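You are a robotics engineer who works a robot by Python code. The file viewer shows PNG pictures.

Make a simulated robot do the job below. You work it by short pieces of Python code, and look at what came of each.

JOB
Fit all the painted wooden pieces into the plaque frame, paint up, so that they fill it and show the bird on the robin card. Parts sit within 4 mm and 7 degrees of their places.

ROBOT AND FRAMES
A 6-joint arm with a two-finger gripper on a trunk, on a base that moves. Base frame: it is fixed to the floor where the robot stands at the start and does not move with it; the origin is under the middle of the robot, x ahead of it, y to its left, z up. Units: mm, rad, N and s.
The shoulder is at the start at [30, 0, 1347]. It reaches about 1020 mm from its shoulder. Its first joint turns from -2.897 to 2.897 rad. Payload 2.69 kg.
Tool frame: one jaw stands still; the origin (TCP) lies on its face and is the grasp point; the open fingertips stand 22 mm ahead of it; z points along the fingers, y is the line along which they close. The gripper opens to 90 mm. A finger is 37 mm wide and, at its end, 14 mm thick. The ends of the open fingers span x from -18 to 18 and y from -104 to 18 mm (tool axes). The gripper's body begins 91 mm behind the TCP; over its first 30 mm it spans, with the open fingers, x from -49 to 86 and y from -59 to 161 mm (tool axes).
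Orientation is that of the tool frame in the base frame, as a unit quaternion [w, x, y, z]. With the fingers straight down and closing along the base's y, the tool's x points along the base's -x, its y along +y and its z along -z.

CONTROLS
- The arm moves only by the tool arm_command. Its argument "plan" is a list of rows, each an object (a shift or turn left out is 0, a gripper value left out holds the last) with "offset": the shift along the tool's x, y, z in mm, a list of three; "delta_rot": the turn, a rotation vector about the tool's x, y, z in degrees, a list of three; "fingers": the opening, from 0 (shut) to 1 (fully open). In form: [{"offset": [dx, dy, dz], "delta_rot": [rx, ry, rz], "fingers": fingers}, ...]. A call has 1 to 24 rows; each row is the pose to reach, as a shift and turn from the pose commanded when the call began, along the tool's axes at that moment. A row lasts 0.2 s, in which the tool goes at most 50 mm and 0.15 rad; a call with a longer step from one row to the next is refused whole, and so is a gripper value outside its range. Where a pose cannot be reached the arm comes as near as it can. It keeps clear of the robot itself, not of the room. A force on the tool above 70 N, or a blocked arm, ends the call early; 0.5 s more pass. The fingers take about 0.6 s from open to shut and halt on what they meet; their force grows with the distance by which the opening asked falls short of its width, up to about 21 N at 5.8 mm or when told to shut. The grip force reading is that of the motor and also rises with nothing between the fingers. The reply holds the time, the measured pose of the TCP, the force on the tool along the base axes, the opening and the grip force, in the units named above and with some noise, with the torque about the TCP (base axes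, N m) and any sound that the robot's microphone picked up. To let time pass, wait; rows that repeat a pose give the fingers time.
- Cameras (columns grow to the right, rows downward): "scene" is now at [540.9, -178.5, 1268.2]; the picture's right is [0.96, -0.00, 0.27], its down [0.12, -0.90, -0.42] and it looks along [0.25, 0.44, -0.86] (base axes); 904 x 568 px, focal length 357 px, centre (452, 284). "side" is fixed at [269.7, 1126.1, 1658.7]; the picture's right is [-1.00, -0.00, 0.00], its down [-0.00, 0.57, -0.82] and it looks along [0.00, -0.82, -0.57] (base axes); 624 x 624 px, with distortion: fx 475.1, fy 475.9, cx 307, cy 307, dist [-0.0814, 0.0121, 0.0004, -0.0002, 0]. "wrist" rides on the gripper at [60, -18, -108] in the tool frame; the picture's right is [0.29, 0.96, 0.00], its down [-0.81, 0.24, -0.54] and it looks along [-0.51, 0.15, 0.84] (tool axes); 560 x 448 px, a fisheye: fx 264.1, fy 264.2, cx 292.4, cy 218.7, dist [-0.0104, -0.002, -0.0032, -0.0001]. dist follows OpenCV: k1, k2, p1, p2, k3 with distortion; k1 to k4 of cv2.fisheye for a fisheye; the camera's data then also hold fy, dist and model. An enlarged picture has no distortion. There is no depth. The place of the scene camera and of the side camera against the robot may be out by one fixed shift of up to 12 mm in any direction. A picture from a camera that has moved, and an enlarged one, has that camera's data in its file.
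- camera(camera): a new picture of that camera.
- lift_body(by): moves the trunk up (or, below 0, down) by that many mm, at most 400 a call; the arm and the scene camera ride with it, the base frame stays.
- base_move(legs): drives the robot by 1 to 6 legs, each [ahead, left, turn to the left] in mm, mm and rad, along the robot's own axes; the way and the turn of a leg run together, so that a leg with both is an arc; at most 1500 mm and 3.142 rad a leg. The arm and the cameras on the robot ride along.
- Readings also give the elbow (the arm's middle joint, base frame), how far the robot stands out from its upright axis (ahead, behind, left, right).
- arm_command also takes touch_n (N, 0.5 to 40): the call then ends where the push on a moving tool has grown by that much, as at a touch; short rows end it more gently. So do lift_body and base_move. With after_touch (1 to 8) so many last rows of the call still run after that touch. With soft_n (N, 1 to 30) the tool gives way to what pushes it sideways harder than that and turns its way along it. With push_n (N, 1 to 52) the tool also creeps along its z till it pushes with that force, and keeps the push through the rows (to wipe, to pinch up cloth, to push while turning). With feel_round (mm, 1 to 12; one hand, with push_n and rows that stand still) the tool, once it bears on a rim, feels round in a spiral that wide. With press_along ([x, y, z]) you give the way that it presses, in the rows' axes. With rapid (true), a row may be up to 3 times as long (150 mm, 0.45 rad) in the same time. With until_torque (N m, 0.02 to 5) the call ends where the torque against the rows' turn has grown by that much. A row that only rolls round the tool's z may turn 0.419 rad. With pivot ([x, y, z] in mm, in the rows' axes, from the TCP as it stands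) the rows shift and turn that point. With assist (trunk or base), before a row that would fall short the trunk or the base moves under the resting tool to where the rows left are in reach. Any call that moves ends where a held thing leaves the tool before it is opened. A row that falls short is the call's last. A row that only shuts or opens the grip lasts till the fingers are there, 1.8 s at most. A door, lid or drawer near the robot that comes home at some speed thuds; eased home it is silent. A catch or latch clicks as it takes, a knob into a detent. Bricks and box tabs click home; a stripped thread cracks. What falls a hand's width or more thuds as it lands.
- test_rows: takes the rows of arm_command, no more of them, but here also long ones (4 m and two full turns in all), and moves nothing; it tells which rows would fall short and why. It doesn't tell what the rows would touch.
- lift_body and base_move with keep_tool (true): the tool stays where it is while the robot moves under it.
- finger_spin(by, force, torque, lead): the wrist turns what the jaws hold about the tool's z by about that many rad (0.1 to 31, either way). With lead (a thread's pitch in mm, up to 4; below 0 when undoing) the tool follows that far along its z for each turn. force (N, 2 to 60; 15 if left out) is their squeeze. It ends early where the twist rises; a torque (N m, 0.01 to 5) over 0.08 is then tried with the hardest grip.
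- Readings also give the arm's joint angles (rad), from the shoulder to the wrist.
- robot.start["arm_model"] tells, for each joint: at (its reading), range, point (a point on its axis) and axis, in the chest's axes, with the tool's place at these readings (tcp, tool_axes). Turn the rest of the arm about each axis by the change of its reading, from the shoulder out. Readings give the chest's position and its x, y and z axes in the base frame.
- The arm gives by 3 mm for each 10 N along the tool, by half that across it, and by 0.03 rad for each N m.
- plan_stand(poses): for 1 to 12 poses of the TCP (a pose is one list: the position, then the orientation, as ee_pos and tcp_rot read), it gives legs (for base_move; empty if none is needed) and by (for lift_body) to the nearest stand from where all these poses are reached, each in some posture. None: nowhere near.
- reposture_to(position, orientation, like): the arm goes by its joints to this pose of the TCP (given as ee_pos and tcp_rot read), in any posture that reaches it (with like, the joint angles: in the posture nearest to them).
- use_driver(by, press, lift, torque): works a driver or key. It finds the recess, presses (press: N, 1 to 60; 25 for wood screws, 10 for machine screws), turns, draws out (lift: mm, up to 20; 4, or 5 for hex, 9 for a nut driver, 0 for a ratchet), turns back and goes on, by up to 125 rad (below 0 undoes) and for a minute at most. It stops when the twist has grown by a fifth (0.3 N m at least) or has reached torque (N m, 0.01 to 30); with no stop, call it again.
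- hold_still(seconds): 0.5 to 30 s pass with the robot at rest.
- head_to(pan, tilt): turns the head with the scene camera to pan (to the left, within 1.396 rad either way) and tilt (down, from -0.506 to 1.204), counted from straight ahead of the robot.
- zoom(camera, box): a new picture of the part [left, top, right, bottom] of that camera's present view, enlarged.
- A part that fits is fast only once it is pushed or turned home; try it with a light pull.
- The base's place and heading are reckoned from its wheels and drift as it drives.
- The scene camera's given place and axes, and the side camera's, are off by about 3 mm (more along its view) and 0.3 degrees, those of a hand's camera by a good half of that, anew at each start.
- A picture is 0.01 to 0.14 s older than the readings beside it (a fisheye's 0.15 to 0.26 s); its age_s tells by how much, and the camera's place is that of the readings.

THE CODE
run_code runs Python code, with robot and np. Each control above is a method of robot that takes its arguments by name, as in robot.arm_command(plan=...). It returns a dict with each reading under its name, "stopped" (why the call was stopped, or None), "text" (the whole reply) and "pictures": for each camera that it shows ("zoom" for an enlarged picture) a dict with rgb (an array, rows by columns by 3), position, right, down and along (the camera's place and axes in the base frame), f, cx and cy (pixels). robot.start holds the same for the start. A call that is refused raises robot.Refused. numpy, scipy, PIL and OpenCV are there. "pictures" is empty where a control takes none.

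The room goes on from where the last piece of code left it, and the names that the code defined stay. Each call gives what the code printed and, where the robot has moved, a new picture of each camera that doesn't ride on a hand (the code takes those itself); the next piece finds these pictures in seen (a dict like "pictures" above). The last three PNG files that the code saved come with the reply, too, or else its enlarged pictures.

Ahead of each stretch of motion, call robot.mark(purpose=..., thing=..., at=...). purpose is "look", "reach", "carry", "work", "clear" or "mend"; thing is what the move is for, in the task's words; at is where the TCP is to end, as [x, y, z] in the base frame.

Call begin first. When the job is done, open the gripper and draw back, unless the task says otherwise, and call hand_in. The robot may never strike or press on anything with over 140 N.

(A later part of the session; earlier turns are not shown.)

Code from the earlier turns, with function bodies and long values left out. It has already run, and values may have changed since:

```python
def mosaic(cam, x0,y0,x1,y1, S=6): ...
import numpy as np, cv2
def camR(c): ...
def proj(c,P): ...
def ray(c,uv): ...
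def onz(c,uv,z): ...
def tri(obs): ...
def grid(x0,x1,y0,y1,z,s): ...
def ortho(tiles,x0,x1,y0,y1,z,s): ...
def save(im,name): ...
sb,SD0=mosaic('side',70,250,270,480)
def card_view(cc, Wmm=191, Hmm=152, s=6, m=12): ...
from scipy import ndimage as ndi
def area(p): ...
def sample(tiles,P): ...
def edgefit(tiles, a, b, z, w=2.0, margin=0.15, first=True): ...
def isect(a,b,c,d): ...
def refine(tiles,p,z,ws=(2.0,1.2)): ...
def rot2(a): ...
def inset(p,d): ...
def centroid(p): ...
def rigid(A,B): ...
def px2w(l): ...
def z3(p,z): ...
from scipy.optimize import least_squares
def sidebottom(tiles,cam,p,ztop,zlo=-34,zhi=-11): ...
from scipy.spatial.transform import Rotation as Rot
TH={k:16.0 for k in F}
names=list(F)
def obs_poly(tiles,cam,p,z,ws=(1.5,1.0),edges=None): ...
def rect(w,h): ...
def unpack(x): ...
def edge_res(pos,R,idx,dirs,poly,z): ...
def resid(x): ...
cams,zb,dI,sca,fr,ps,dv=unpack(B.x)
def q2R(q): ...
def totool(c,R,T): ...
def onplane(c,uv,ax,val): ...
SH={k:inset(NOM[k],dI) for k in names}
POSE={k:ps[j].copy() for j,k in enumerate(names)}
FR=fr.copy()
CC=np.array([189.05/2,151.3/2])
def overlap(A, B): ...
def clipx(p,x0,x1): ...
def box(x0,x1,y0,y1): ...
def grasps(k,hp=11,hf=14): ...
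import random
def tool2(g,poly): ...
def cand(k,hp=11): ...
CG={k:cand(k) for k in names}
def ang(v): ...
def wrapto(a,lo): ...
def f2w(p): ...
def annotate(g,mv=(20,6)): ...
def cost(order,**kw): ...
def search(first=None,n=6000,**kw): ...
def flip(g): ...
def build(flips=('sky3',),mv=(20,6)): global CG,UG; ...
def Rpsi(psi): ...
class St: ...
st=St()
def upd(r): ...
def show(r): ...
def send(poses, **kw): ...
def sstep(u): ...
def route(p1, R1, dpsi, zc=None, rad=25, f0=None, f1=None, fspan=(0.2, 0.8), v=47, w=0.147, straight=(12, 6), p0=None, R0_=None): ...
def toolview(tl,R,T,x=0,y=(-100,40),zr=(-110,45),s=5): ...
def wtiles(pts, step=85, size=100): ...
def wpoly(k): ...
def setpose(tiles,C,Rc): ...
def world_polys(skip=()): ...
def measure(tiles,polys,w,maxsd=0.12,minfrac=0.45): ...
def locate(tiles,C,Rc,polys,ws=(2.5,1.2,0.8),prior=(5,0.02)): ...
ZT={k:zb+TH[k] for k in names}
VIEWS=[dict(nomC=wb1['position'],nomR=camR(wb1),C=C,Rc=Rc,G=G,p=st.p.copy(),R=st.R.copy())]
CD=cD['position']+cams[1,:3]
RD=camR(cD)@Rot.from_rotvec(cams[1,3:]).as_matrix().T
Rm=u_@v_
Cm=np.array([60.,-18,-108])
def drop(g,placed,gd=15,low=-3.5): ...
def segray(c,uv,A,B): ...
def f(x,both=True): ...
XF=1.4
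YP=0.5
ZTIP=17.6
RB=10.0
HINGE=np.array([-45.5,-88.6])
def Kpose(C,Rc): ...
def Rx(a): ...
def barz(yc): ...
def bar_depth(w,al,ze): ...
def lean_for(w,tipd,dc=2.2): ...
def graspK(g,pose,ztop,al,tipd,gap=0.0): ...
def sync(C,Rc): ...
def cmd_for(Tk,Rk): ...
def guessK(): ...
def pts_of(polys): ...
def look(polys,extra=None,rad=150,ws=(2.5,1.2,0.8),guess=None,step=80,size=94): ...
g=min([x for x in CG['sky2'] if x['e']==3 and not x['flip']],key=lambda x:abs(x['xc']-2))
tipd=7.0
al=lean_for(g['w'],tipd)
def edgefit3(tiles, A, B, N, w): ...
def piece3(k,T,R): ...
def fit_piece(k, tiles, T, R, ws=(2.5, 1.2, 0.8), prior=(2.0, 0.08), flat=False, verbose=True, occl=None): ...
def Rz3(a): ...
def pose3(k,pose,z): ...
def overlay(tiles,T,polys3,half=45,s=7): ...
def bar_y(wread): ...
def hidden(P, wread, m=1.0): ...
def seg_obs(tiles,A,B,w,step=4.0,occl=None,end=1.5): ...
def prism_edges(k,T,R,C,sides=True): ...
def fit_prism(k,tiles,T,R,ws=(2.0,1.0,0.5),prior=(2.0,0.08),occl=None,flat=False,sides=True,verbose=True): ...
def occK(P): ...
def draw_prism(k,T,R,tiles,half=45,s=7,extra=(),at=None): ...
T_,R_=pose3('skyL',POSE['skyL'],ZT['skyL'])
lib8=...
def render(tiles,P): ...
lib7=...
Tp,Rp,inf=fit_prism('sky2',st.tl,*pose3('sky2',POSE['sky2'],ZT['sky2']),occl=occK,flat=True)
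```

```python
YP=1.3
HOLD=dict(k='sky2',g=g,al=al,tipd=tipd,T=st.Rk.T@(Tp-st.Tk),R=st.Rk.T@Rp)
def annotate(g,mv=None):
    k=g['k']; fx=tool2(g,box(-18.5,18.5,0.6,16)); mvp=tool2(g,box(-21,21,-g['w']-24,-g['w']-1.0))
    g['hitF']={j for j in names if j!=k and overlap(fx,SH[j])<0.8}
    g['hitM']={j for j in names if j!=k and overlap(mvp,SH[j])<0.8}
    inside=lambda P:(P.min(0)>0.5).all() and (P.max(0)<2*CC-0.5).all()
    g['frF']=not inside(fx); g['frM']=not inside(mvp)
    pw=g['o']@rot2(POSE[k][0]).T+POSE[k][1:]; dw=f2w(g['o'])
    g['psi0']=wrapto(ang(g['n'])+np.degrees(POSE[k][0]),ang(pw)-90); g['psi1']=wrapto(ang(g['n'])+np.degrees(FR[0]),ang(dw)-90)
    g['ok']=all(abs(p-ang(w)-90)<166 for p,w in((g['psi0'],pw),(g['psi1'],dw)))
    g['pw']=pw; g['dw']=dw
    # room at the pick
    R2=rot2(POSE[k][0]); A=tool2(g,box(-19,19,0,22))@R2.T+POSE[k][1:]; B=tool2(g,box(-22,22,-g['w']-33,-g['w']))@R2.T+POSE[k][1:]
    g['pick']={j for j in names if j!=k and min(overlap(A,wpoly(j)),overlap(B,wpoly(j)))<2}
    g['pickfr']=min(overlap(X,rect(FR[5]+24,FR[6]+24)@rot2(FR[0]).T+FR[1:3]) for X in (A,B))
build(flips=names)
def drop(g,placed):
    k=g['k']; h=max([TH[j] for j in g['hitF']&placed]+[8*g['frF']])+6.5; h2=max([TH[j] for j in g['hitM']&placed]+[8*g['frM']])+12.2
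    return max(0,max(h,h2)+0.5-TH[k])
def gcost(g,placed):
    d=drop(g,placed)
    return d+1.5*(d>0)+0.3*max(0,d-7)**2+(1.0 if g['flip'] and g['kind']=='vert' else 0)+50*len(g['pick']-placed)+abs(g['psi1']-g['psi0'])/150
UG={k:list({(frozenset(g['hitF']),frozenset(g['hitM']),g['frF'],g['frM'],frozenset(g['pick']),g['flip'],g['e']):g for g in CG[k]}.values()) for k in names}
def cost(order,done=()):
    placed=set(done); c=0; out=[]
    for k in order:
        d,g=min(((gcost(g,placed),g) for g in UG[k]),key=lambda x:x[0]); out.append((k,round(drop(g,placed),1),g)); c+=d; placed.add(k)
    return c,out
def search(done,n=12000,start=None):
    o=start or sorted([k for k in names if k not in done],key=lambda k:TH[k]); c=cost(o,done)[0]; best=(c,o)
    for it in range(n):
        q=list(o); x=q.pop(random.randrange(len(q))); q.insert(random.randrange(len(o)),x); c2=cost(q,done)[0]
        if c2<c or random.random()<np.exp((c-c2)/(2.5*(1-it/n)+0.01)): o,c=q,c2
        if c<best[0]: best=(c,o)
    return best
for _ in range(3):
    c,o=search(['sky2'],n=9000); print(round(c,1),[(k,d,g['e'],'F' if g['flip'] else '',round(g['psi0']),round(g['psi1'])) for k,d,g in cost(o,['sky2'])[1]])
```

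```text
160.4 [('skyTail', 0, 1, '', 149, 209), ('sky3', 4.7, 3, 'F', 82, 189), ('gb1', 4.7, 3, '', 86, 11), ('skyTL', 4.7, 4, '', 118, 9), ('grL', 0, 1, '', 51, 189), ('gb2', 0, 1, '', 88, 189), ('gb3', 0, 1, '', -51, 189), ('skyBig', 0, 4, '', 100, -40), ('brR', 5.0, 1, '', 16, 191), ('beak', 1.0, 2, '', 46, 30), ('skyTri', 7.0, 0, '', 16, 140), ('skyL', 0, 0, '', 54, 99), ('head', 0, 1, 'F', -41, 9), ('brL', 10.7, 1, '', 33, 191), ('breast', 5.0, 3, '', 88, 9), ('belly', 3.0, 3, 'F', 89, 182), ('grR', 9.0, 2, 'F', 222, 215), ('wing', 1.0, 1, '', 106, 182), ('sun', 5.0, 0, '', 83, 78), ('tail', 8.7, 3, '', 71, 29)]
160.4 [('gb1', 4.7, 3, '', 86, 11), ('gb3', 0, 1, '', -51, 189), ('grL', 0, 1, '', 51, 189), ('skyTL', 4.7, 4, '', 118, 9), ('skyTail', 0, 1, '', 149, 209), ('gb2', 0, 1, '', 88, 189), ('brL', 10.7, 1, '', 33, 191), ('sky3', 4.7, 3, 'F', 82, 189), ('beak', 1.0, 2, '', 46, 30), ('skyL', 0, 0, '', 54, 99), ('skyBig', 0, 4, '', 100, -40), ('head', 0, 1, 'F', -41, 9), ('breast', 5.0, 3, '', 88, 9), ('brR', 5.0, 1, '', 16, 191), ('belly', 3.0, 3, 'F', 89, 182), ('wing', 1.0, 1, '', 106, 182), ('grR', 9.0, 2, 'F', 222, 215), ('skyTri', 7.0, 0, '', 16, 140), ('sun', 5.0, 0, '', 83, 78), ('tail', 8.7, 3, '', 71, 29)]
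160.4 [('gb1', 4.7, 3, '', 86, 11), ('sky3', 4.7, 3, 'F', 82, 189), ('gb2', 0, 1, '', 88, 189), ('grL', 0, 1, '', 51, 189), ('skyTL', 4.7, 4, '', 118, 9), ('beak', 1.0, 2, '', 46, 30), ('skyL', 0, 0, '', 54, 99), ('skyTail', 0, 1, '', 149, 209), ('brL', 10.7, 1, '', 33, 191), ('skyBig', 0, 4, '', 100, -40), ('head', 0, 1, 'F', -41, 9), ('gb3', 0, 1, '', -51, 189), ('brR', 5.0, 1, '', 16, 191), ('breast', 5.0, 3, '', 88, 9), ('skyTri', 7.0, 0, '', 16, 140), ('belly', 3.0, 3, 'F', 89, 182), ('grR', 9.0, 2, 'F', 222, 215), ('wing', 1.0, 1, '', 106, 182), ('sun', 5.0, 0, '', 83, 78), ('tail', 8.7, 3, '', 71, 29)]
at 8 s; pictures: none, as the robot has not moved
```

```python
ORDER=['sky2']+o
lib9=r'''
from scipy.optimize import minimize, linprog
CEN={k:centroid(SH[k]) for k in names}
def fpoly(): return (rect(FR[3],FR[4])+CC)[::-1]
def contacts():
    out=[]; pol=dict(SH); pol['frame']=fpoly(); ks=list(pol)
    for i,a in enumerate(ks[:-1]):
        for b in ks[i+1:]:
            P,Q=pol[a],pol[b]
            for e in range(len(P)):
                p0,p1=P[e],P[(e+1)%len(P)]; L=np.linalg.norm(p1-p0); t=(p1-p0)/L; n=np.array([t[1],-t[0]])
                for f in range(len(Q)):
                    q0,q1=Q[f],Q[(f+1)%len(Q)]; u=(q1-q0)/np.linalg.norm(q1-q0)
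                    if u@t>-0.999: continue
                    s0,s1=max(0,(q1-p0)@t),min(L,(q0-p0)@t)
                    if s1-s0<2: continue
                    m=np.array([u[1],-u[0]]); gs=[(p0+s*t-q0)@m for s in(s0,s1)]
                    if max(np.abs(gs))>1.5: continue
                    for s,gv in zip((s0,s1),gs): out.append((a,b,p0+s*t,n,gv))
    return out
CON=contacts()
def jrow(k,q,n): d=q-CEN[k]; return np.array([n[0],n[1],(-d[1]*n[0]+d[0]*n[1])/30])   # offsets: dx, dy, 30*dtheta
def gaprows(k,others,OFF):
    A=[];b=[];lab=[]
    for a,c,q,n,gv in CON:
        if a==k and (c=='frame' or c in others): A.append(-jrow(k,q,n)); b.append(gv+(0 if c=='frame' else jrow(c,q,n)@OFF[c])); lab.append(c)
        elif c==k and a in others: A.append(jrow(k,q,n)); b.append(gv-jrow(a,q,n)@OFF[a]); lab.append(a)
    return np.array(A).reshape(-1,3),np.array(b),lab
def best_clear(k,others,OFF,x0,cap=1.6,lim=3.0):
    A,b,_=gaprows(k,others,OFF)
    if len(b)==0: return x0.copy(),cap
    s=linprog([0,0,0,-1],A_ub=np.c_[-A,np.ones(len(b))],b_ub=b,bounds=[(x0[0]-lim,x0[0]+lim),(x0[1]-lim,x0[1]+lim),(x0[2]-.6,x0[2]+.6),(None,cap)]); c=s.x[3]-0.03
    s2=minimize(lambda x:((x-x0)**2*[1,1,8]).sum(),s.x[:3],constraints=dict(type='ineq',fun=lambda x:A@x+b-c),method='SLSQP')
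    return s2.x,c
def layout(order,OFF):
    free=[k for k in order if k not in OFF]; ix={k:3*i for i,k in enumerate(free)}; Z={k:np.zeros(3) for k in names}; wt={}
    for k in free: wt[k]=1.0 if best_clear(k,set(order[:order.index(k)]),Z,np.zeros(3),lim=4)[1]<1.3 else 0.3
    A=[];b=[];W=[]
    for a,c,q,n,gv in CON:
        if a not in ix and c not in ix: continue
        row=np.zeros(3*len(free))
        for k,sg in((a,-1),(c,1)):
            if k in ix: row[ix[k]:ix[k]+3]=sg*jrow(k,q,n)
            elif k!='frame': gv=gv+sg*jrow(k,q,n)@OFF[k]
        late=a if c=='frame' or order.index(a)>order.index(c) else c
        A.append(row);b.append(gv);W.append(wt.get(late,0.3))
    A,b,W=map(np.array,(A,b,W))
    def fun(x):
        g_=A@x+b; e=np.exp(-g_/0.3); return (W*e).sum()+0.002*x@x,-A.T@(W*e)/0.3+0.004*x
    s=minimize(fun,np.zeros(A.shape[1]),jac=True,method='L-BFGS-B')
    T=dict(OFF); T.update({k:s.x[ix[k]:ix[k]+3] for k in free}); return T,wt
def off2pose(k,x):
    th=FR[0]+x[2]/30; c=f2w(CEN[k]+x[:2]); return np.array([th,*(c-rot2(th)@CEN[k])])
def pose2off(k,pose):
    c=rot2(pose[0])@CEN[k]+pose[1:]; return np.array([*(rot2(FR[0]).T@(c-FR[1:3])+CC-CEN[k]),30*((pose[0]-FR[0]+np.pi)%(2*np.pi)-np.pi)])
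def topose(k,T,R):
    th=np.arctan2(R[1,0]-R[0,1],R[0,0]+R[1,1]); return np.array([th,*(T[:2]-rot2(th)@CEN[k])])
def K_for(T,R): Rk=R@HOLD['R'].T; return T-Rk@HOLD['T'],Rk
def held(): return st.Tk+st.Rk@HOLD['T'],st.Rk@HOLD['R']
'''
open('lib9.py','w').write(lib9); exec(lib9)
OFF={}
TG,wt=layout(ORDER,OFF)
for k in ORDER:
    x,c=best_clear(k,set(ORDER[:ORDER.index(k)]),TG,TG[k]); A,b,lab=gaprows(k,set(ORDER[:ORDER.index(k)]),TG)
    print(k,wt[k],TG[k].round(2),'clear %.2f'%c,'min final gap %.2f'%((A@TG[k]+b).min() if len(b) else 9))
ZF=zb+FR[7]-8.0
k='sky2'; xi,c=best_clear(k,set(),TG,TG[k],cap=2.0)
Tk,Rk=K_for(*pose3(k,off2pose(k,xi),ZF+TH[k]+13))
p1,R1=cmd_for(Tk,Rk)
P=route(p1,R1,g['psi1']-g['psi0'],zc=st.cp[2]+45,w=0.26); print(len(P),p1)
print(robot.test_rows(plan=[{'offset':(st.cR.T@(p-st.cp)).tolist(),'delta_rot':np.degrees(Rot.from_matrix(st.cR.T@R).as_rotvec()).tolist()} for p,R,f in P[:24]])['text'])
print([x[0].round(0).tolist() for x in P])
```

```text
sky2 0.3 [-0.35  0.34 -0.03] clear 1.57 min final gap 0.43
gb1 0.3 [-0.14 -0.48  0.06] clear 1.57 min final gap 0.26
sky3 0.3 [-0.09  0.29 -0.03] clear 1.57 min final gap 0.44
gb2 0.3 [-0.42 -0.27  0.05] clear 1.57 min final gap 0.34
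grL 0.3 [-0.19 -0.42  0.01] clear 1.57 min final gap 0.50
skyTL 0.3 [-0.23  0.26  0.02] clear 1.01 min final gap 0.44
beak 0.3 [-0.71  0.19  0.01] clear 1.57 min final gap 0.48
skyL 1.0 [-0.01 -0.34  0.01] clear 0.74 min final gap 0.69
skyTail 0.3 [-0.55 -0.19  0.02] clear 1.60 min final gap 9.00
brL 1.0 [ 0.18 -0.4   0.02] clear 0.59 min final gap 0.59
skyBig 0.3 [-0.19  0.28 -0.01] clear 1.27 min final gap 0.45
head 1.0 [-0.38  0.03 -0.02] clear 1.06 min final gap 0.83
gb3 1.0 [-0.12 -0.12  0.01] clear 0.71 min final gap 0.60
brR 0.3 [ 0.12 -0.36  0.02] clear 1.57 min final gap 0.39
breast 0.3 [-0.32  0.29 -0.02] clear 1.57 min final gap 0.34
skyTri 0.3 [-0.36  0.26  0.01] clear 1.57 min final gap 0.44
belly 1.0 [-0.31 -0.04 -0.07] clear 1.00 min final gap 0.81
grR 1.0 [-0.06 -0.27  0.02] clear 0.74 min final gap 0.66
wing 1.0 [-0.26 -0.03 -0.07] clear 0.73 min final gap 0.65
sun 1.0 [-0.2  -0.11 -0.03] clear 0.75 min final gap 0.72
tail 1.0 [-0.11 -0.08  0.04] clear 0.64 min final gap 0.63
19 [605.5515558  186.27777925 914.54394467]
would fall short: row 16, 17, 18, 19 (row 16: joint 6 at its end (1 is at the shoulder); short by 3.0 mm and 1.292 rad; another posture of the arm reaches the last pose; with assist the robot looks for a place from which the rows are in reach)
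[[573.0, 349.0, 907.0], [573.0, 347.0, 923.0], [574.0, 342.0, 931.0], [576.0, 334.0, 936.0], [578.0, 323.0, 939.0], [581.0, 312.0, 940.0], [583.0, 300.0, 941.0], [585.0, 289.0, 941.0], [587.0, 277.0, 941.0], [590.0, 266.0, 941.0], [592.0, 254.0, 941.0], [594.0, 243.0, 941.0], [597.0, 231.0, 941.0], [599.0, 220.0, 940.0], [601.0, 208.0, 938.0], [603.0, 198.0, 935.0], [605.0, 191.0, 931.0], [605.0, 187.0, 924.0], [606.0, 186.0, 915.0]]
at 8 s; pictures: scene, side
```

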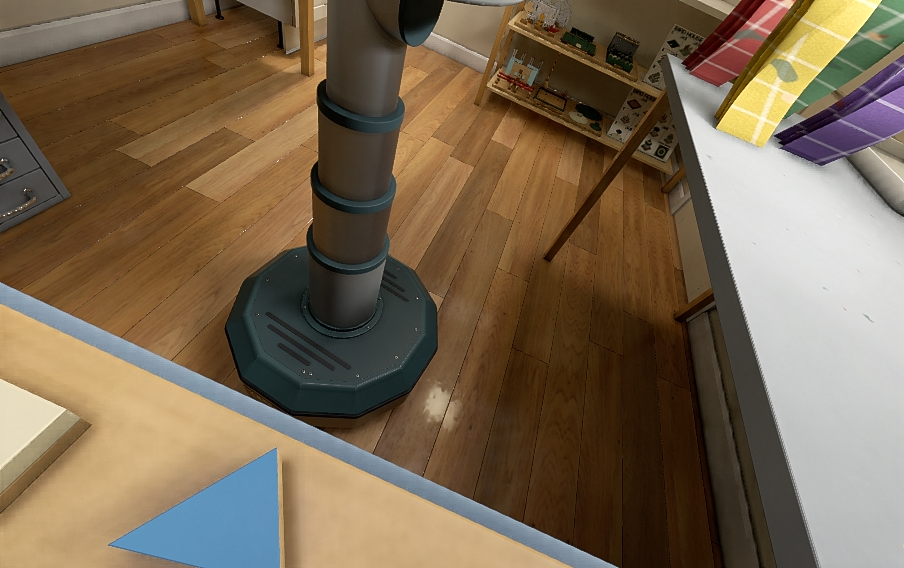

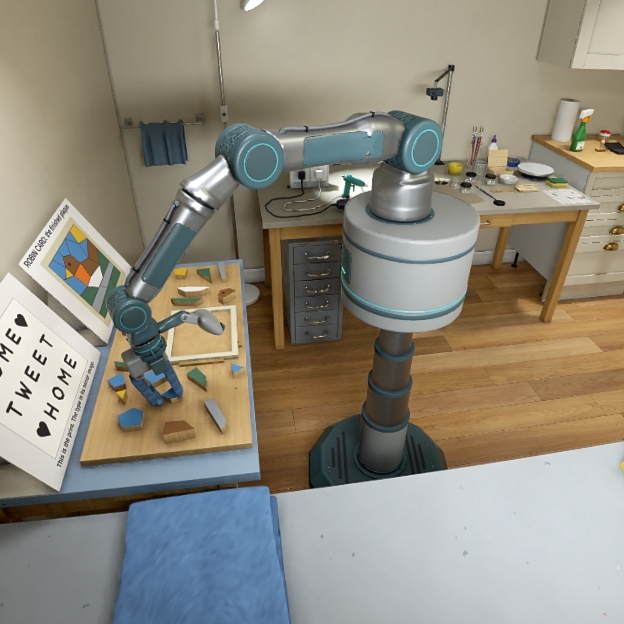

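```python
libA=r'''
def torows(part):
    rows=[]; prev=np.zeros(3)
    for p,R,f in part:
        rv=Rot.from_matrix(st.cR.T@R).as_rotvec(); a=np.linalg.norm(rv)
        if a>1e-6:
            alt=rv*(1-2*np.pi/a)
            if np.linalg.norm(alt-prev)<np.linalg.norm(rv-prev): rv=alt
        prev=rv; row={'offset':(st.cR.T@(p-st.cp)).round(3).tolist(),'delta_rot':np.degrees(rv).round(4).tolist()}
        if f is not None: row['fingers']=float(np.clip(f,0,1))
        rows.append(row)
    return rows
def send(poses,test=False,**kw):
    r=None
    while poses:
        n=len(poses); m=n if n<=24 else min(24,(n+1)//2 if n<=48 else 24)
        part,poses=poses[:m],poses[m:]; rows=torows(part)
        if test:
            tx=robot.test_rows(plan=rows)['text']
            if 'every row is in reach' not in tx: raise RuntimeError(tx)
        r=robot.arm_command(plan=rows,**kw); upd(r)
        if r['stopped']:
            st.cp,st.cR=st.p.copy(),st.R.copy(); break
        st.cp,st.cR=part[-1][0].copy(),part[-1][1].copy()
    return r
'''
open('libA.py','w').write(libA); exec(libA)
robot.mark(purpose='carry',thing='small blue sky piece',at=(p1-[0,0,13]).round(0).tolist())
try:
    r=send(P,test=True)
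except robot.Refused as e:
    print('refused',e); P=route(p1,R1,g['psi1']-g['psi0'],zc=st.cp[2]+45,w=0.147); print(len(P)); r=send(P,test=True)
show(r)
save(robot.camera(camera='wrist')['pictures']['wrist']['rgb'],'g1.png')
```

```text
refused row 4 steps farther than a row can; nothing moved
28
t 14.8 p [606.4, 184.6, 915.1] psi 9.13 tilt [11.17  0.96] w 28.9 ff 17.8 F [0.4, 0.4, -0.1] stop None
at 15 s; pictures: scene, side, g1.png
```

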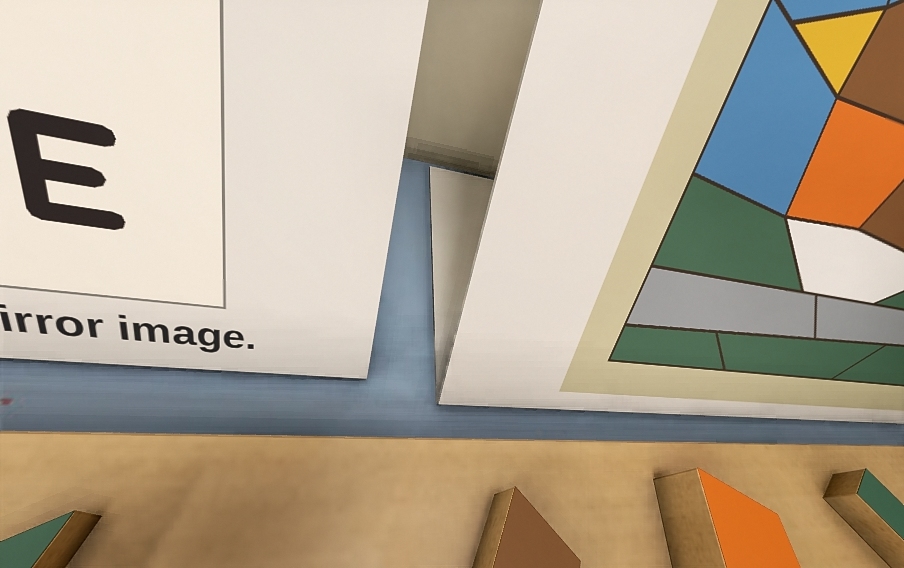

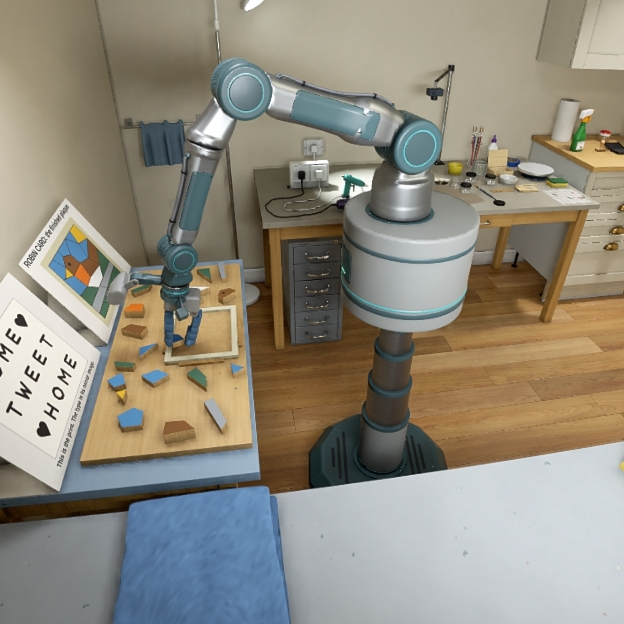

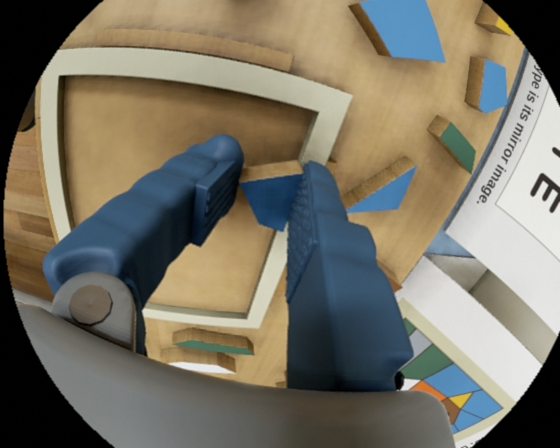

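```python
def held_pts(): T,R=held_guess(); P=piece3(HOLD['k'],T,R); return np.vstack([pts_of({0:(P[:,:2],T[2])}),pts_of({0:(P[:,:2],T[2]-TH[HOLD['k']])})])
def held_guess(): Tk,Rk=guessK(); return Tk+Rk@HOLD['T'],Rk@HOLD['R']
look(world_polys(skip=['sky2']),extra=held_pts(),ws=(5,2.5,1.2,0.8),rad=200)
print({k:v.round(2).tolist() for k,v in st.res.items()})
T,R=held(); T2,R2,inf=fit_prism('sky2',st.tl,T,R,occl=occK,prior=(0.5,0.03),ws=(1.0,0.5))
print('off',pose2off('sky2',topose('sky2',T,R)),'want',xi,'bottom above floor',T[2]-16-ZF,'tilt',np.degrees(R[:2,2]))
save(draw_prism('sky2',T,R,st.tl,40,9,extra=[(z3(f2w(fpoly()),ZF+8),(255,0,0)),(z3(f2w(fpoly()),ZF),(255,0,255))]),'g1.png')
print((st.base['position']-VIEWS[-1]['nomC']).round(2))
```

```text
look: K off guess [-3.39 -0.5   1.54] [-0.35 -0.96  0.49] n 84 med 0.21 out 25
{'skyTL': [-0.11, -0.35, 0.01, -0.03, 0.62, 0.64, 0.8, 0.68, -0.28, -0.26], 'skyTail': [0.36, 0.23, 0.19, 0.26, -0.32, 0.0], 'skyL': [-0.41, -0.68, -0.45, -0.41, 0.67, 0.53, 0.13, 0.18], 'beak': [0.14, 0.03, 0.26, 0.17, 0.08, -0.2], 'tail': [-0.03, 0.02], 'grL': [0.98, 0.84, -0.48, -0.5, -0.11, -0.27], 'gb1': [-0.02, 0.03, -0.12, -0.17, 1.19, 1.14, 0.15, 0.04], 'gb2': [0.37, 0.4], 'fin': [0.22, 0.31, 0.0, 0.03, 0.01, -0.02, -0.04, -0.07, -0.57, -0.53, -0.45, -0.39, -0.32, -0.26], 'fout': [0.37, 0.45, -0.03, 0.12, 0.56, 0.66, -0.05, -0.01, 0.01, 0.0, -0.84, -0.88, -0.17, -0.29, -0.11, -0.05, -0.04, -0.04, -0.03, -0.02, 0.05, 0.0]}
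  sky2 d [0.04 0.06 0.16] [-0.22 -0.24  0.19] sd [0.06 0.12 0.22] [0.26 0.47 0.24] {'t0': (6, 0.01), 'b0': (6, 0.01), 'v0': (1, -0.01), 't1': (5, -0.0), 't2': (3, 0.01)}
off [-0.22205444 -4.44373062  0.22663721] want [-0.34891712 -1.20299662 -0.0304293 ] bottom above floor 14.46251192108025 tilt [-0.96290447  0.34099913]
[1.58 2.49 7.67]
at 15 s; pictures: g1.png
```

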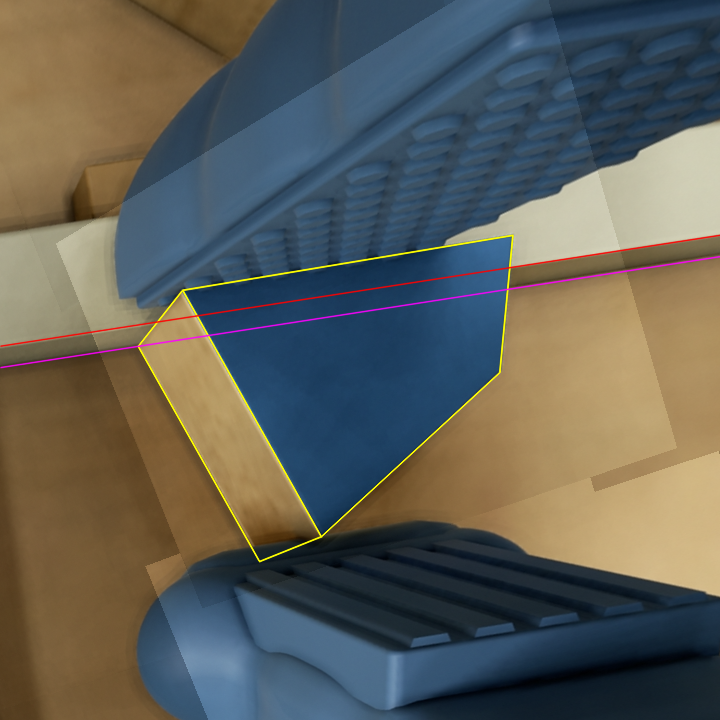

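```python
pol=world_polys(skip=['sky2']); C_,R_=st.tl[0]['position'],camR(st.tl[0])
for it in range(3):
    C2,R2,G,res=locate(st.tl,C_,R_,{k:pol[k] for k in st.res},ws=(1.5,0.8)); a=np.concatenate(list(res.values()))
    print((C2-C_).round(2),np.degrees(Rot.from_matrix(R2.T@R_).as_rotvec()).round(2),len(a),np.median(np.abs(a)).round(3),(np.abs(a)>0.4).sum()); C_,R_=C2,R2
print({k:(G[k][0].tolist(),v.round(2).tolist()) for k,v in res.items()})
```

```text
[ 1.98 -0.06  2.61] [0.02 1.04 0.01] 106 0.045 4
[-0.    0.03 -0.  ] [-0.01 -0.   -0.  ] 104 0.049 4
[-0.01 -0.   -0.  ] [ 0. -0.  0.] 104 0.048 4
{'skyTL': ([0, 0, 1, 1, 2, 2, 3, 3, 4, 4], [0.16, 0.11, 0.01, -0.01, 0.01, 0.06, -0.0, 0.04, -0.08, -0.04]), 'skyTail': ([0, 0, 1, 1, 2, 2], [0.07, 0.02, 0.19, 0.01, -0.01, 0.04]), 'skyL': ([0, 0, 1, 1, 2, 2, 3, 3], [0.03, 0.02, -0.05, 0.0, 0.03, 0.01, -0.03, -0.0]), 'beak': ([0, 0, 1, 1, 2, 2], [0.1, -0.01, 0.02, -0.02, 0.01, 0.01]), 'tail': ([3, 3], [0.2, 0.15]), 'grL': ([0, 0, 1, 1, 3, 3], [-0.02, 0.03, 0.02, 0.04, -0.05, -0.04]), 'gb1': ([0, 0, 1, 1, 2, 2, 3, 3], [0.24, 0.28, -0.07, -0.02, -0.02, 0.05, 0.02, 0.01]), 'gb2': ([0, 0, 1, 1, 2, 2, 3, 3, 3, 3], [-0.09, -0.09, 0.05, -0.01, 0.46, 0.47, 0.12, 0.12, 0.26, 0.25]), 'fin': ([0, 0, 0, 0, 0, 0, 1, 1, 1, 1, 2, 2, 2, 2, 3, 3, 3, 3, 3, 3], [0.08, 0.15, -0.05, -0.06, -0.06, -0.06, -0.03, -0.04, 0.2, 0.11, 0.02, -0.01, 0.03, 0.03, -0.01, -0.02, -0.01, -0.01, -0.01, -0.02]), 'fout': ([0, 0, 0, 0, 0, 0, 1, 1, 1, 1, 1, 1, 2, 2, 2, 2, 2, 2, 2, 2, 3, 3, 3, 3, 3, 3, 3, 3], [0.03, 0.03, 0.05, 0.06, 0.05, 0.02, -0.13, -0.24, -0.07, -0.01, -0.1, -0.11, -0.06, 0.0, 0.06, 0.07, -0.88, -0.86, 0.04, -0.07, -0.11, -0.07, -0.09, -0.1, -0.11, -0.11, -0.06, -0.11])}
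at 15 s; pictures: none, as the robot has not moved
```

```python
libB=r'''
def locate2(tl,C,Rc,near,w0=2.5):
    for it in range(6):
        C2,Rc2,G,res=locate(tl,C,Rc,near,ws=((w0,1.3) if it==0 else (1.5,0.8) if it>1 and not good else (0.8,) if good else (2.0,1.0)),prior=(10,0.05)) if it==0 else locate(tl,C,Rc,near,ws=(0.8,) if good else (2.0,1.0),prior=(10,0.05))
        a=np.abs(np.concatenate(list(res.values()))); d=np.linalg.norm(C2-C); C,Rc=C2,Rc2; good=np.median(a)<0.085
        if good and d<0.15: break
    return C,Rc,G,res
def look(polys,extra=None,rad=170,w0=2.5,guess=None,step=80,size=94):
    Tk,Rk=guessK() if guess is None else guess; C=Tk+Rk@Cm; Rc=Rm@Rk.T
    base=robot.camera(camera='wrist')['pictures']['wrist']
    pts=pts_of(polys); pts=pts[np.linalg.norm(pts[:,:2]-Tk[:2],axis=1)<rad]
    if extra is not None: pts=np.vstack([pts,extra])
    uv=proj(setpose([base],C,Rc)[0],pts); uv=uv[(uv[:,0]>40)&(uv[:,0]<530)&(uv[:,1]>2)&(uv[:,1]<370)]
    tl=[]
    for i,j in sorted({(int(u//step),int(v//step)) for u,v in uv}):
        x=min(max(0,i*step-(size-step)/2),560-size); y=min(max(0,j*step-(size-step)/2),448-size)
        z=robot.zoom(camera='wrist',box=[x,y,x+size,y+size])['pictures']['zoom']
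        if z['f']>320: tl.append(z)
    near={k:v for k,v in polys.items() if np.linalg.norm(pts_of({0:v})[:,:2]-Tk[:2],axis=1).min()<rad}
    C2,Rc2,G,res=locate2(tl,C,Rc,near,w0)
    sync(C2,Rc2); st.tl=setpose(tl,C2,Rc2); st.base=setpose([base],C2,Rc2)[0]; st.res=res
    VIEWS.append(dict(nomC=base['position'],nomR=camR(base),C=C2,Rc=Rc2,G=G,p=st.p.copy(),R=st.R.copy(),cp=st.cp.copy(),cR=st.cR.copy(),q=st.q,polys={k:near[k] for k in G}))
    a=np.concatenate(list(res.values())); st.ok=np.median(np.abs(a))<0.1 and len(a)>=24
    print('look: K off guess',(st.Tk-Tk).round(2),np.degrees(Rot.from_matrix(st.Rk@Rk.T).as_rotvec()).round(2),'n',len(a),'med %.2f'%np.median(np.abs(a)),'out',int((np.abs(a)>0.4).sum()),'' if st.ok else 'BAD')
def report(k,want):
    T,R=held(); x=pose2off(k,topose(k,T-R[:,2]*TH[k],R)); b=piece3(k,T,R)[:,2]-TH[k]*R[2,2]-ZF
    print(' held',k,'off',x.round(2),'err',(x-want).round(2),'bottom %.2f..%.2f'%(b.min(),b.max()),'tilt',np.degrees(R[:2,2]).round(2)); return x,b
def aim(k,x,h): return cmd_for(*K_for(*pose3(k,off2pose(k,x),ZF+TH[k]+h)))
def blend(pa,Ra,pb,Rb,u): return pa+(pb-pa)*u, Rot.from_rotvec(Rot.from_matrix(Rb@Ra.T).as_rotvec()*u).as_matrix()@Ra
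'''
libB=libB.replace("C2,Rc2,G,res=locate(tl,C,Rc,near,ws=((w0,1.3) if it==0 else (1.5,0.8) if it>1 and not good else (0.8,) if good else (2.0,1.0)),prior=(10,0.05)) if it==0 else locate(tl,C,Rc,near,ws=(0.8,) if good else (2.0,1.0),prior=(10,0.05))","C2,Rc2,G,res=locate(tl,C,Rc,near,ws=(w0,1.3) if it==0 else (0.8,) if good else (2.0,1.0),prior=(10,0.05))")
open('libB.py','w').write(libB); exec(libB)
sync(C_,R_); VIEWS[-1].update(C=C_,Rc=R_,G=G)
report('sky2',xi)
pa,Ra=aim('sky2',xi,12); pb,Rb=aim('sky2',xi,2.5)
r=send([(pa,Ra,None),((pa+pb)/2,Rb,None),(pb,Rb,None)]); show(r)
look(world_polys(skip=['sky2']),extra=held_pts()); report('sky2',xi)
```

```text
held sky2 off [-0.12 -4.51  0.23] err [ 0.23 -3.31  0.26] bottom 16.17..16.39 tilt [0.08 0.33]
t 15.6 p [608.9, 188.5, 903.2] psi 8.50 tilt [11.13  1.39] w 28.9 ff 17.3 F [0.1, -0.8, 3.1] stop None
look: K off guess [0.14 0.32 3.36] [ 0.19  0.26 -0.22] n 80 med 0.04 out 0 
 held sky2 off [-0.78 -1.13 -0.15] err [-0.43  0.07 -0.12] bottom 5.75..5.98 tilt [ 0.26 -0.19]
at 16 s; pictures: scene, side, 261_zoom.png, 262_zoom.png, 263_zoom.png
```

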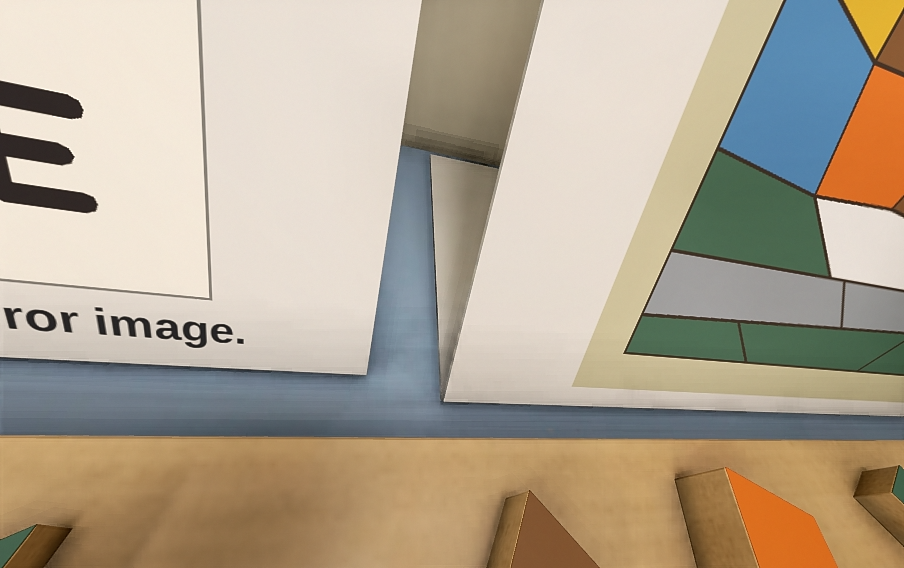

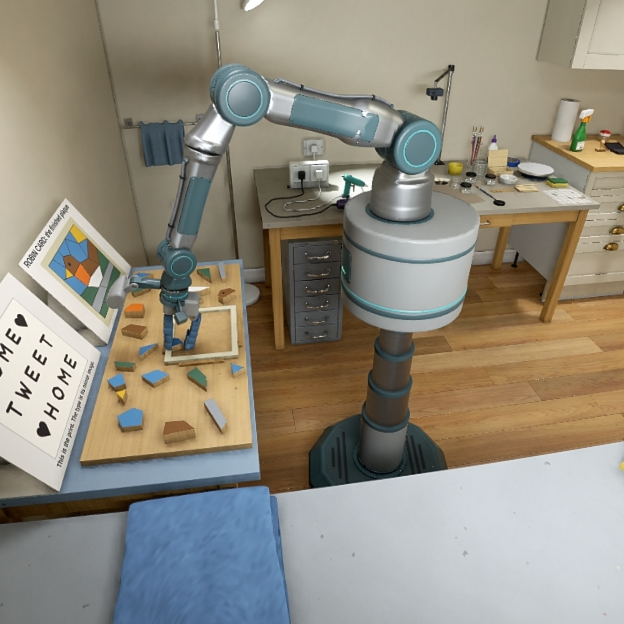

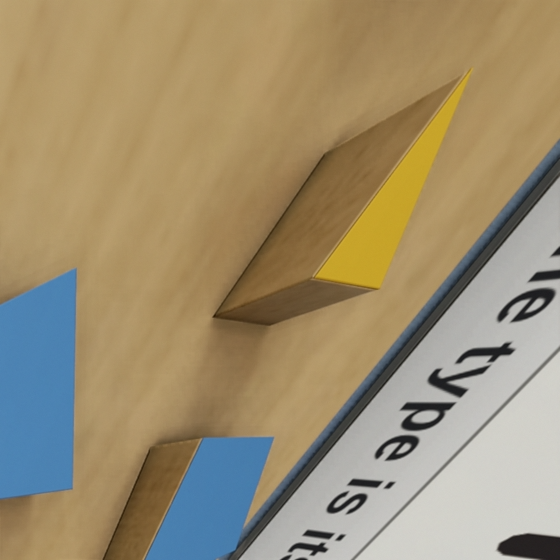

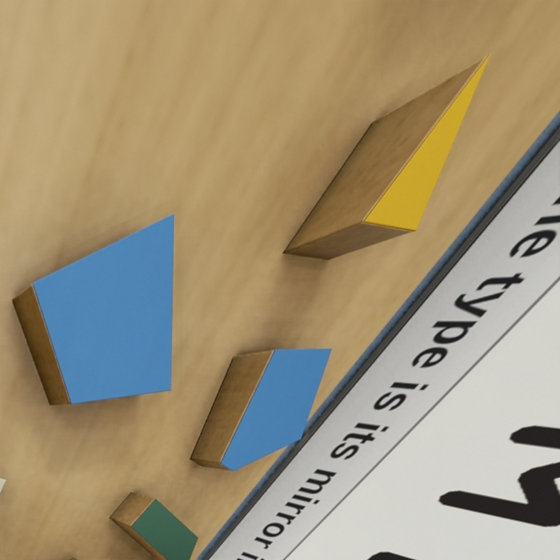

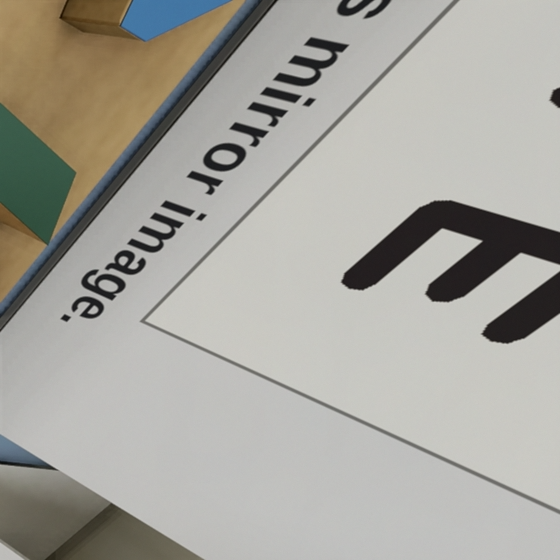

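```python
print(st.cp,st.p,r['text'])
look(world_polys(skip=['sky2']),extra=held_pts()); report('sky2',xi)
print(VIEWS[-1]['nomC'],VIEWS[-2]['nomC'])
T,R=held(); T2,R2,inf=fit_prism('sky2',st.tl,T,R,occl=occK,prior=(0.5,0.03),ws=(1.0,0.5))
save(draw_prism('sky2',T,R,st.tl,40,9,extra=[(z3(f2w(fpoly()),ZF+8),(255,0,0)),(z3(f2w(fpoly()),ZF),(255,0,255))]),'g1.png')
def sidez(T,name,hw=30):
    uv=proj(setpose([sb],CD,RD)[0],T); z=robot.zoom(camera='side',box=[uv[0]-hw,uv[1]-hw,uv[0]+hw,uv[1]+hw])['pictures']['zoom']; save(z['rgb'],name); return z
sidez(T,'g2.png')
```

```text
[608.79936825 186.78216903 900.79021431] [608.9 188.5 903.2] t: 15.6
ee_pos: [608.9, 188.5, 903.2]
tcp_rot: [0.066, 0.65, 0.754, 0.073]
contact_force: [0.1, -0.8, 3.1]
ft_torque: [0.06, 0.0, -0.02]
width: 28.9
finger_force: 17.3
joint angles: [-0.328, 1.157, 0.0, 1.616, -0.227, 0.176, 1.97]
elbow: [395.1, 124.7, 1472.0]
joints allow a turn about the tool's z of: [1.047, -4.887]
trunk travel left (down, up): [-416.0, 124.0]
robot x, y, heading: [0.0, -0.9, 0.002]
stands out: [759.0, 270.0, 270.0, 270.0]
chest position: [5.2, 0.7, 1346.9]
chest axes: [[1.0, 0.0, -0.0034], [0.0, 1.0, -0.001], [0.0034, 0.001, 1.0]]
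head pan, tilt: [-0.278, -0.454]
look: K off guess [0.02 0.01 0.01] [-0.    0.01 -0.  ] n 82 med 0.05 out 2 
 held sky2 off [-0.78 -1.11 -0.15] err [-0.44  0.09 -0.12] bottom 5.77..5.99 tilt [ 0.27 -0.19]
[ 562.   239.8 1006.6] [ 562.   239.8 1006.6]
  sky2 d [-0.    0.04  0.18] [-0.09 -0.5   0.34] sd [0.05 0.11 0.22] [0.24 0.47 0.24] {'t0': (7, 0.0), 'b0': (6, 0.0), 'v0': (1, -0.0), 't1': (5, 0.0), 't2': (3, 0.01)}
at 16 s; pictures: g1.png, g2.png
```

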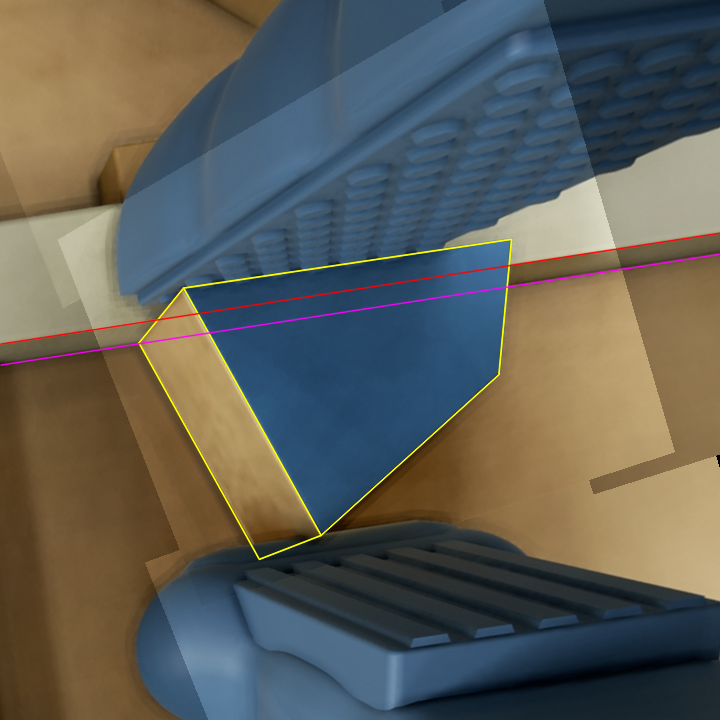

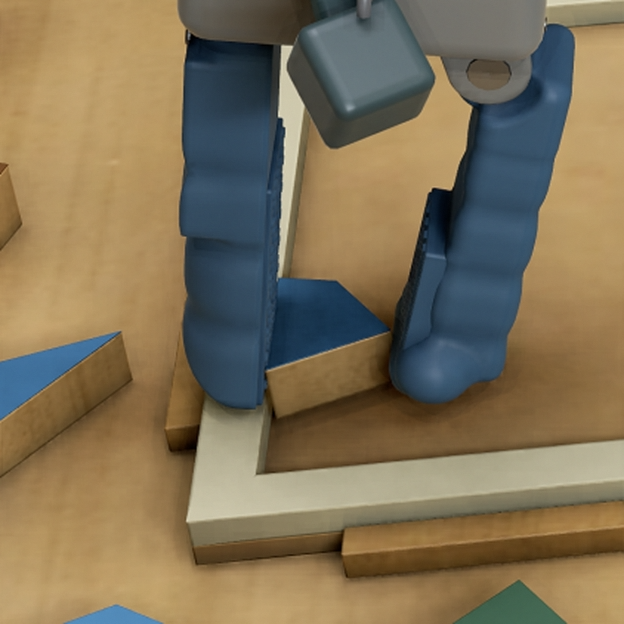

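```python
r=robot.hold_still(seconds=0.5); upd(r); print(r['text'])
z=sidez(T+[15,10,-8],'g2.png',hw=12)
save(robot.zoom(camera='wrist',box=[280,135,350,195])['pictures']['zoom']['rgb'],'g1.png')
```

```text
t: 16.1
ee_pos: [609.0, 188.5, 903.1]
tcp_rot: [0.066, 0.65, 0.754, 0.074]
contact_force: [-0.6, -0.7, 3.8]
mean force: [-1.13, 0.01, 4.57]
ft_torque: [0.03, 0.02, 0.02]
width: 28.9
finger_force: 17.3
joint angles: [-0.328, 1.157, 0.0, 1.614, -0.225, 0.178, 1.969]
elbow: [395.1, 124.7, 1472.0]
trunk travel left (down, up): [-416.0, 124.0]
robot x, y, heading: [0.0, -0.9, 0.002]
stands out: [759.0, 270.0, 270.0, 270.0]
chest position: [6.0, 1.8, 1345.6]
chest axes: [[1.0, 0.0, -0.0032], [0.0, 1.0, -0.001], [0.0032, 0.001, 1.0]]
head pan, tilt: [-0.278, -0.454]
at 16 s; pictures: scene, side, g2.png, g1.png
```

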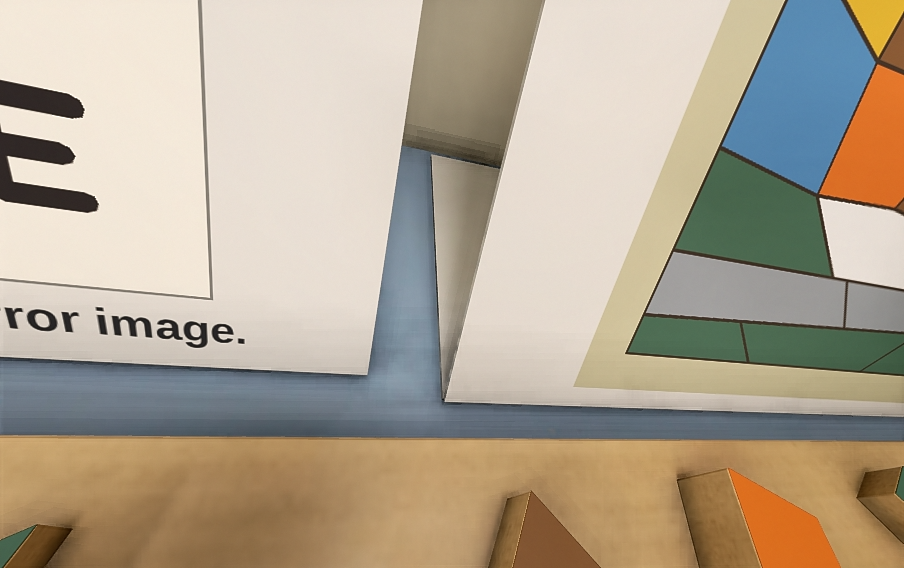

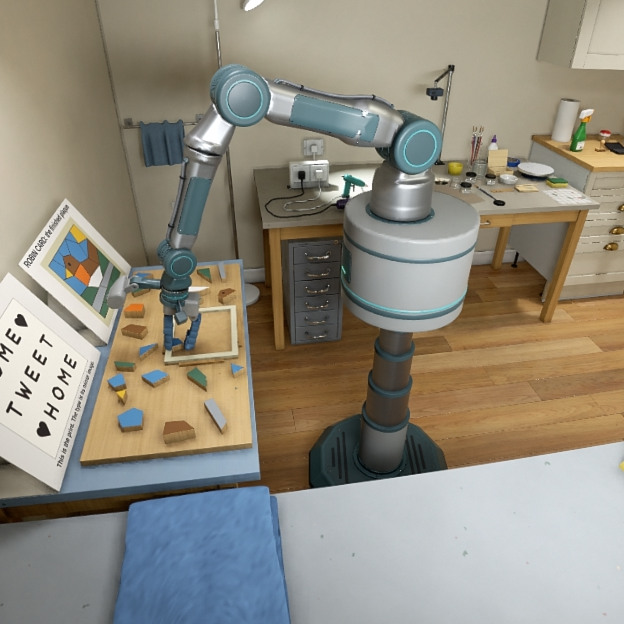

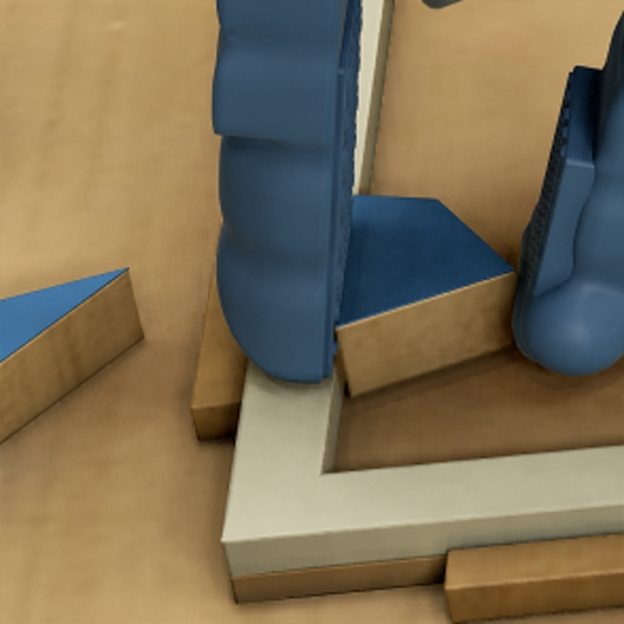

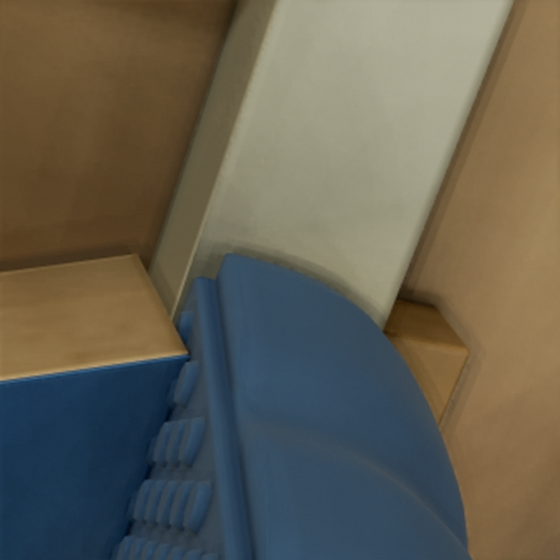

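```python
zw_=robot.zoom(camera='wrist',box=[280,135,350,195])['pictures']['zoom']
cw=setpose([zw_],st.tl[0]['position'],camR(st.tl[0]))[0]; cs_=setpose([z],CD,RD)[0]
for nm,a,b in (('tip',(228,253),(322,382)),('pad',(200,277),(333,376)),('piece top',(188,355),(337,327)),('piece bottom',(137,254),(352,396))):
    P_,e=tri([(cw,a),(cs_,b)]); print(nm,P_.round(1),np.round(e,2),'above rim %.1f'%(P_[2]-ZF-8),'K',((P_-st.Tk)@st.Rk).round(1))
print(onz(cs_,[(322,472),(222,541)],ZF+8).round(1),f2w(fpoly()).round(1))
print(st.Tk,st.p,ZF+8)
```

```text
tip [618.2 207.4 893.6] [0.79 0.79] above rim 1.2 K [17.5  3.2 23.4]
pad [617.2 204.9 892.9] [1. 1.] above rim 0.6 K [15.2  1.8 23.8]
piece top [615.4 202.5 901.8] [0.83 0.83] above rim 9.4 K [13.   1.4 14.7]
piece bottom [615.1 202.8 886.5] [0.65 0.65] above rim -5.8 K [13.4 -1.7 29.7]
[[612.2 229.8 892.4]
 [624.6 247.4 892.4]] [[612.1 230.6]
 [641.   43. ]
 [490.8  19.8]
 [461.9 207.5]]
[613.17417861 189.07291276 916.01147704] [609.  188.5 903.1] 892.3519400399492
at 16 s; pictures: 298_zoom.png
```

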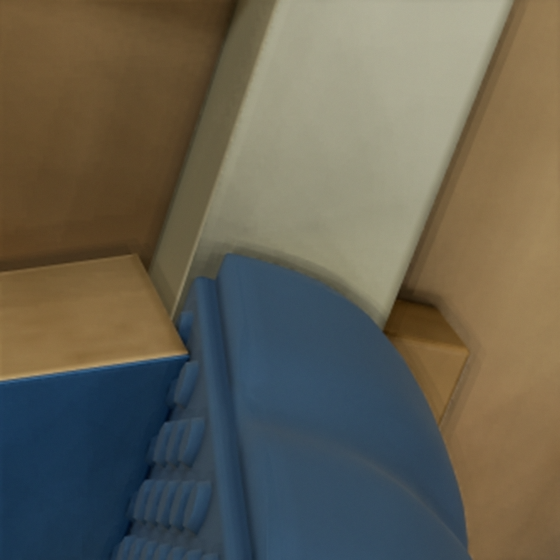

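```python
z=robot.zoom(camera='side',box=[160,320,210,370])['pictures']['zoom']; cs_=setpose([z],CD,RD)[0]
def drawimg(c,segs):
    im=c['rgb'].copy()
    for P_,col in segs:
        uv=proj(c,P_)-0.5
        if np.isfinite(uv).all(): cv2.polylines(im,[(uv*16).astype(np.int32)],len(P_)>2,col,1,cv2.LINE_AA,4)
    return im
T,R=held()
segs=[(np.array([T+R@a,T+R@b]),(255,255,0)) for _,a,b in prism_edges('sky2',T,R,CD)]+[(z3(f2w(fpoly()),ZF+8),(255,0,0)),(z3(f2w(fpoly()),ZF),(255,0,255)),(z3(world_polys()['fout'][0],ZF+8),(255,0,0)),(z3(wpoly('skyTail'),ZT['skyTail']),(0,255,0))]
save(drawimg(cs_,segs),'g1.png')
print(zb,FR,ZF,T,ZT['sky2'],HOLD['T'])
```

```text
878.4319246358717 [ -1.4178493  551.43457646 125.22386985 189.84325705 151.96995393
 220.00838884 181.78606649  13.9200154 ] 884.3519400399492 [606.44264888 184.32061444 906.23849979] 894.4319246358717 [-3.64546449 -9.10652699  8.19699159]
at 16 s; pictures: g1.png
```

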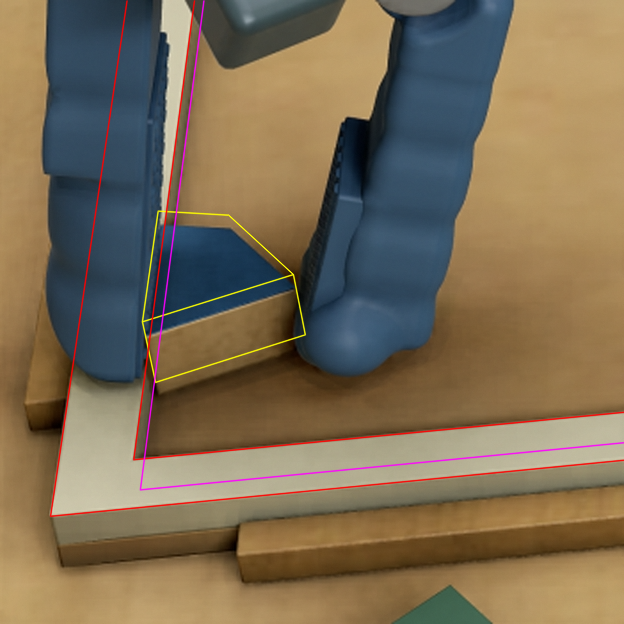

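```python
VIEWS[-1]['stale']=True
for v in VIEWS: v['stale']=True
look(world_polys(skip=['sky2']),extra=held_pts(),w0=4); report('sky2',xi)
T,R=held(); T2,R2,inf=fit_prism('sky2',st.tl,T,R,occl=occK,prior=(0.5,0.03),ws=(1.0,0.5))
print((VIEWS[-1]['C']-VIEWS[-1]['nomC']).round(2))
segs=[(np.array([T+R@a,T+R@b]),(255,255,0)) for _,a,b in prism_edges('sky2',T,R,CD)]+[(z3(f2w(fpoly()),ZF+8),(255,0,0))]
save(drawimg(cs_,segs),'g1.png')
```

```text
look: K off guess [-0.02 -0.13 -3.86] [ 0.12 -0.1   0.05] n 82 med 0.05 out 3 
 held sky2 off [-0.7  -1.1  -0.12] err [-0.35  0.11 -0.09] bottom 1.87..2.09 tilt [ 0.18 -0.31]
  sky2 d [-0.01  0.03  0.15] [-0.12 -0.46  0.3 ] sd [0.05 0.11 0.22] [0.23 0.47 0.23] {'t0': (7, 0.0), 'b0': (6, 0.0), 'v0': (1, 0.0), 't1': (5, 0.0), 't2': (3, 0.01)}
[3.96 2.99 7.83]
at 16 s; pictures: g1.png
```

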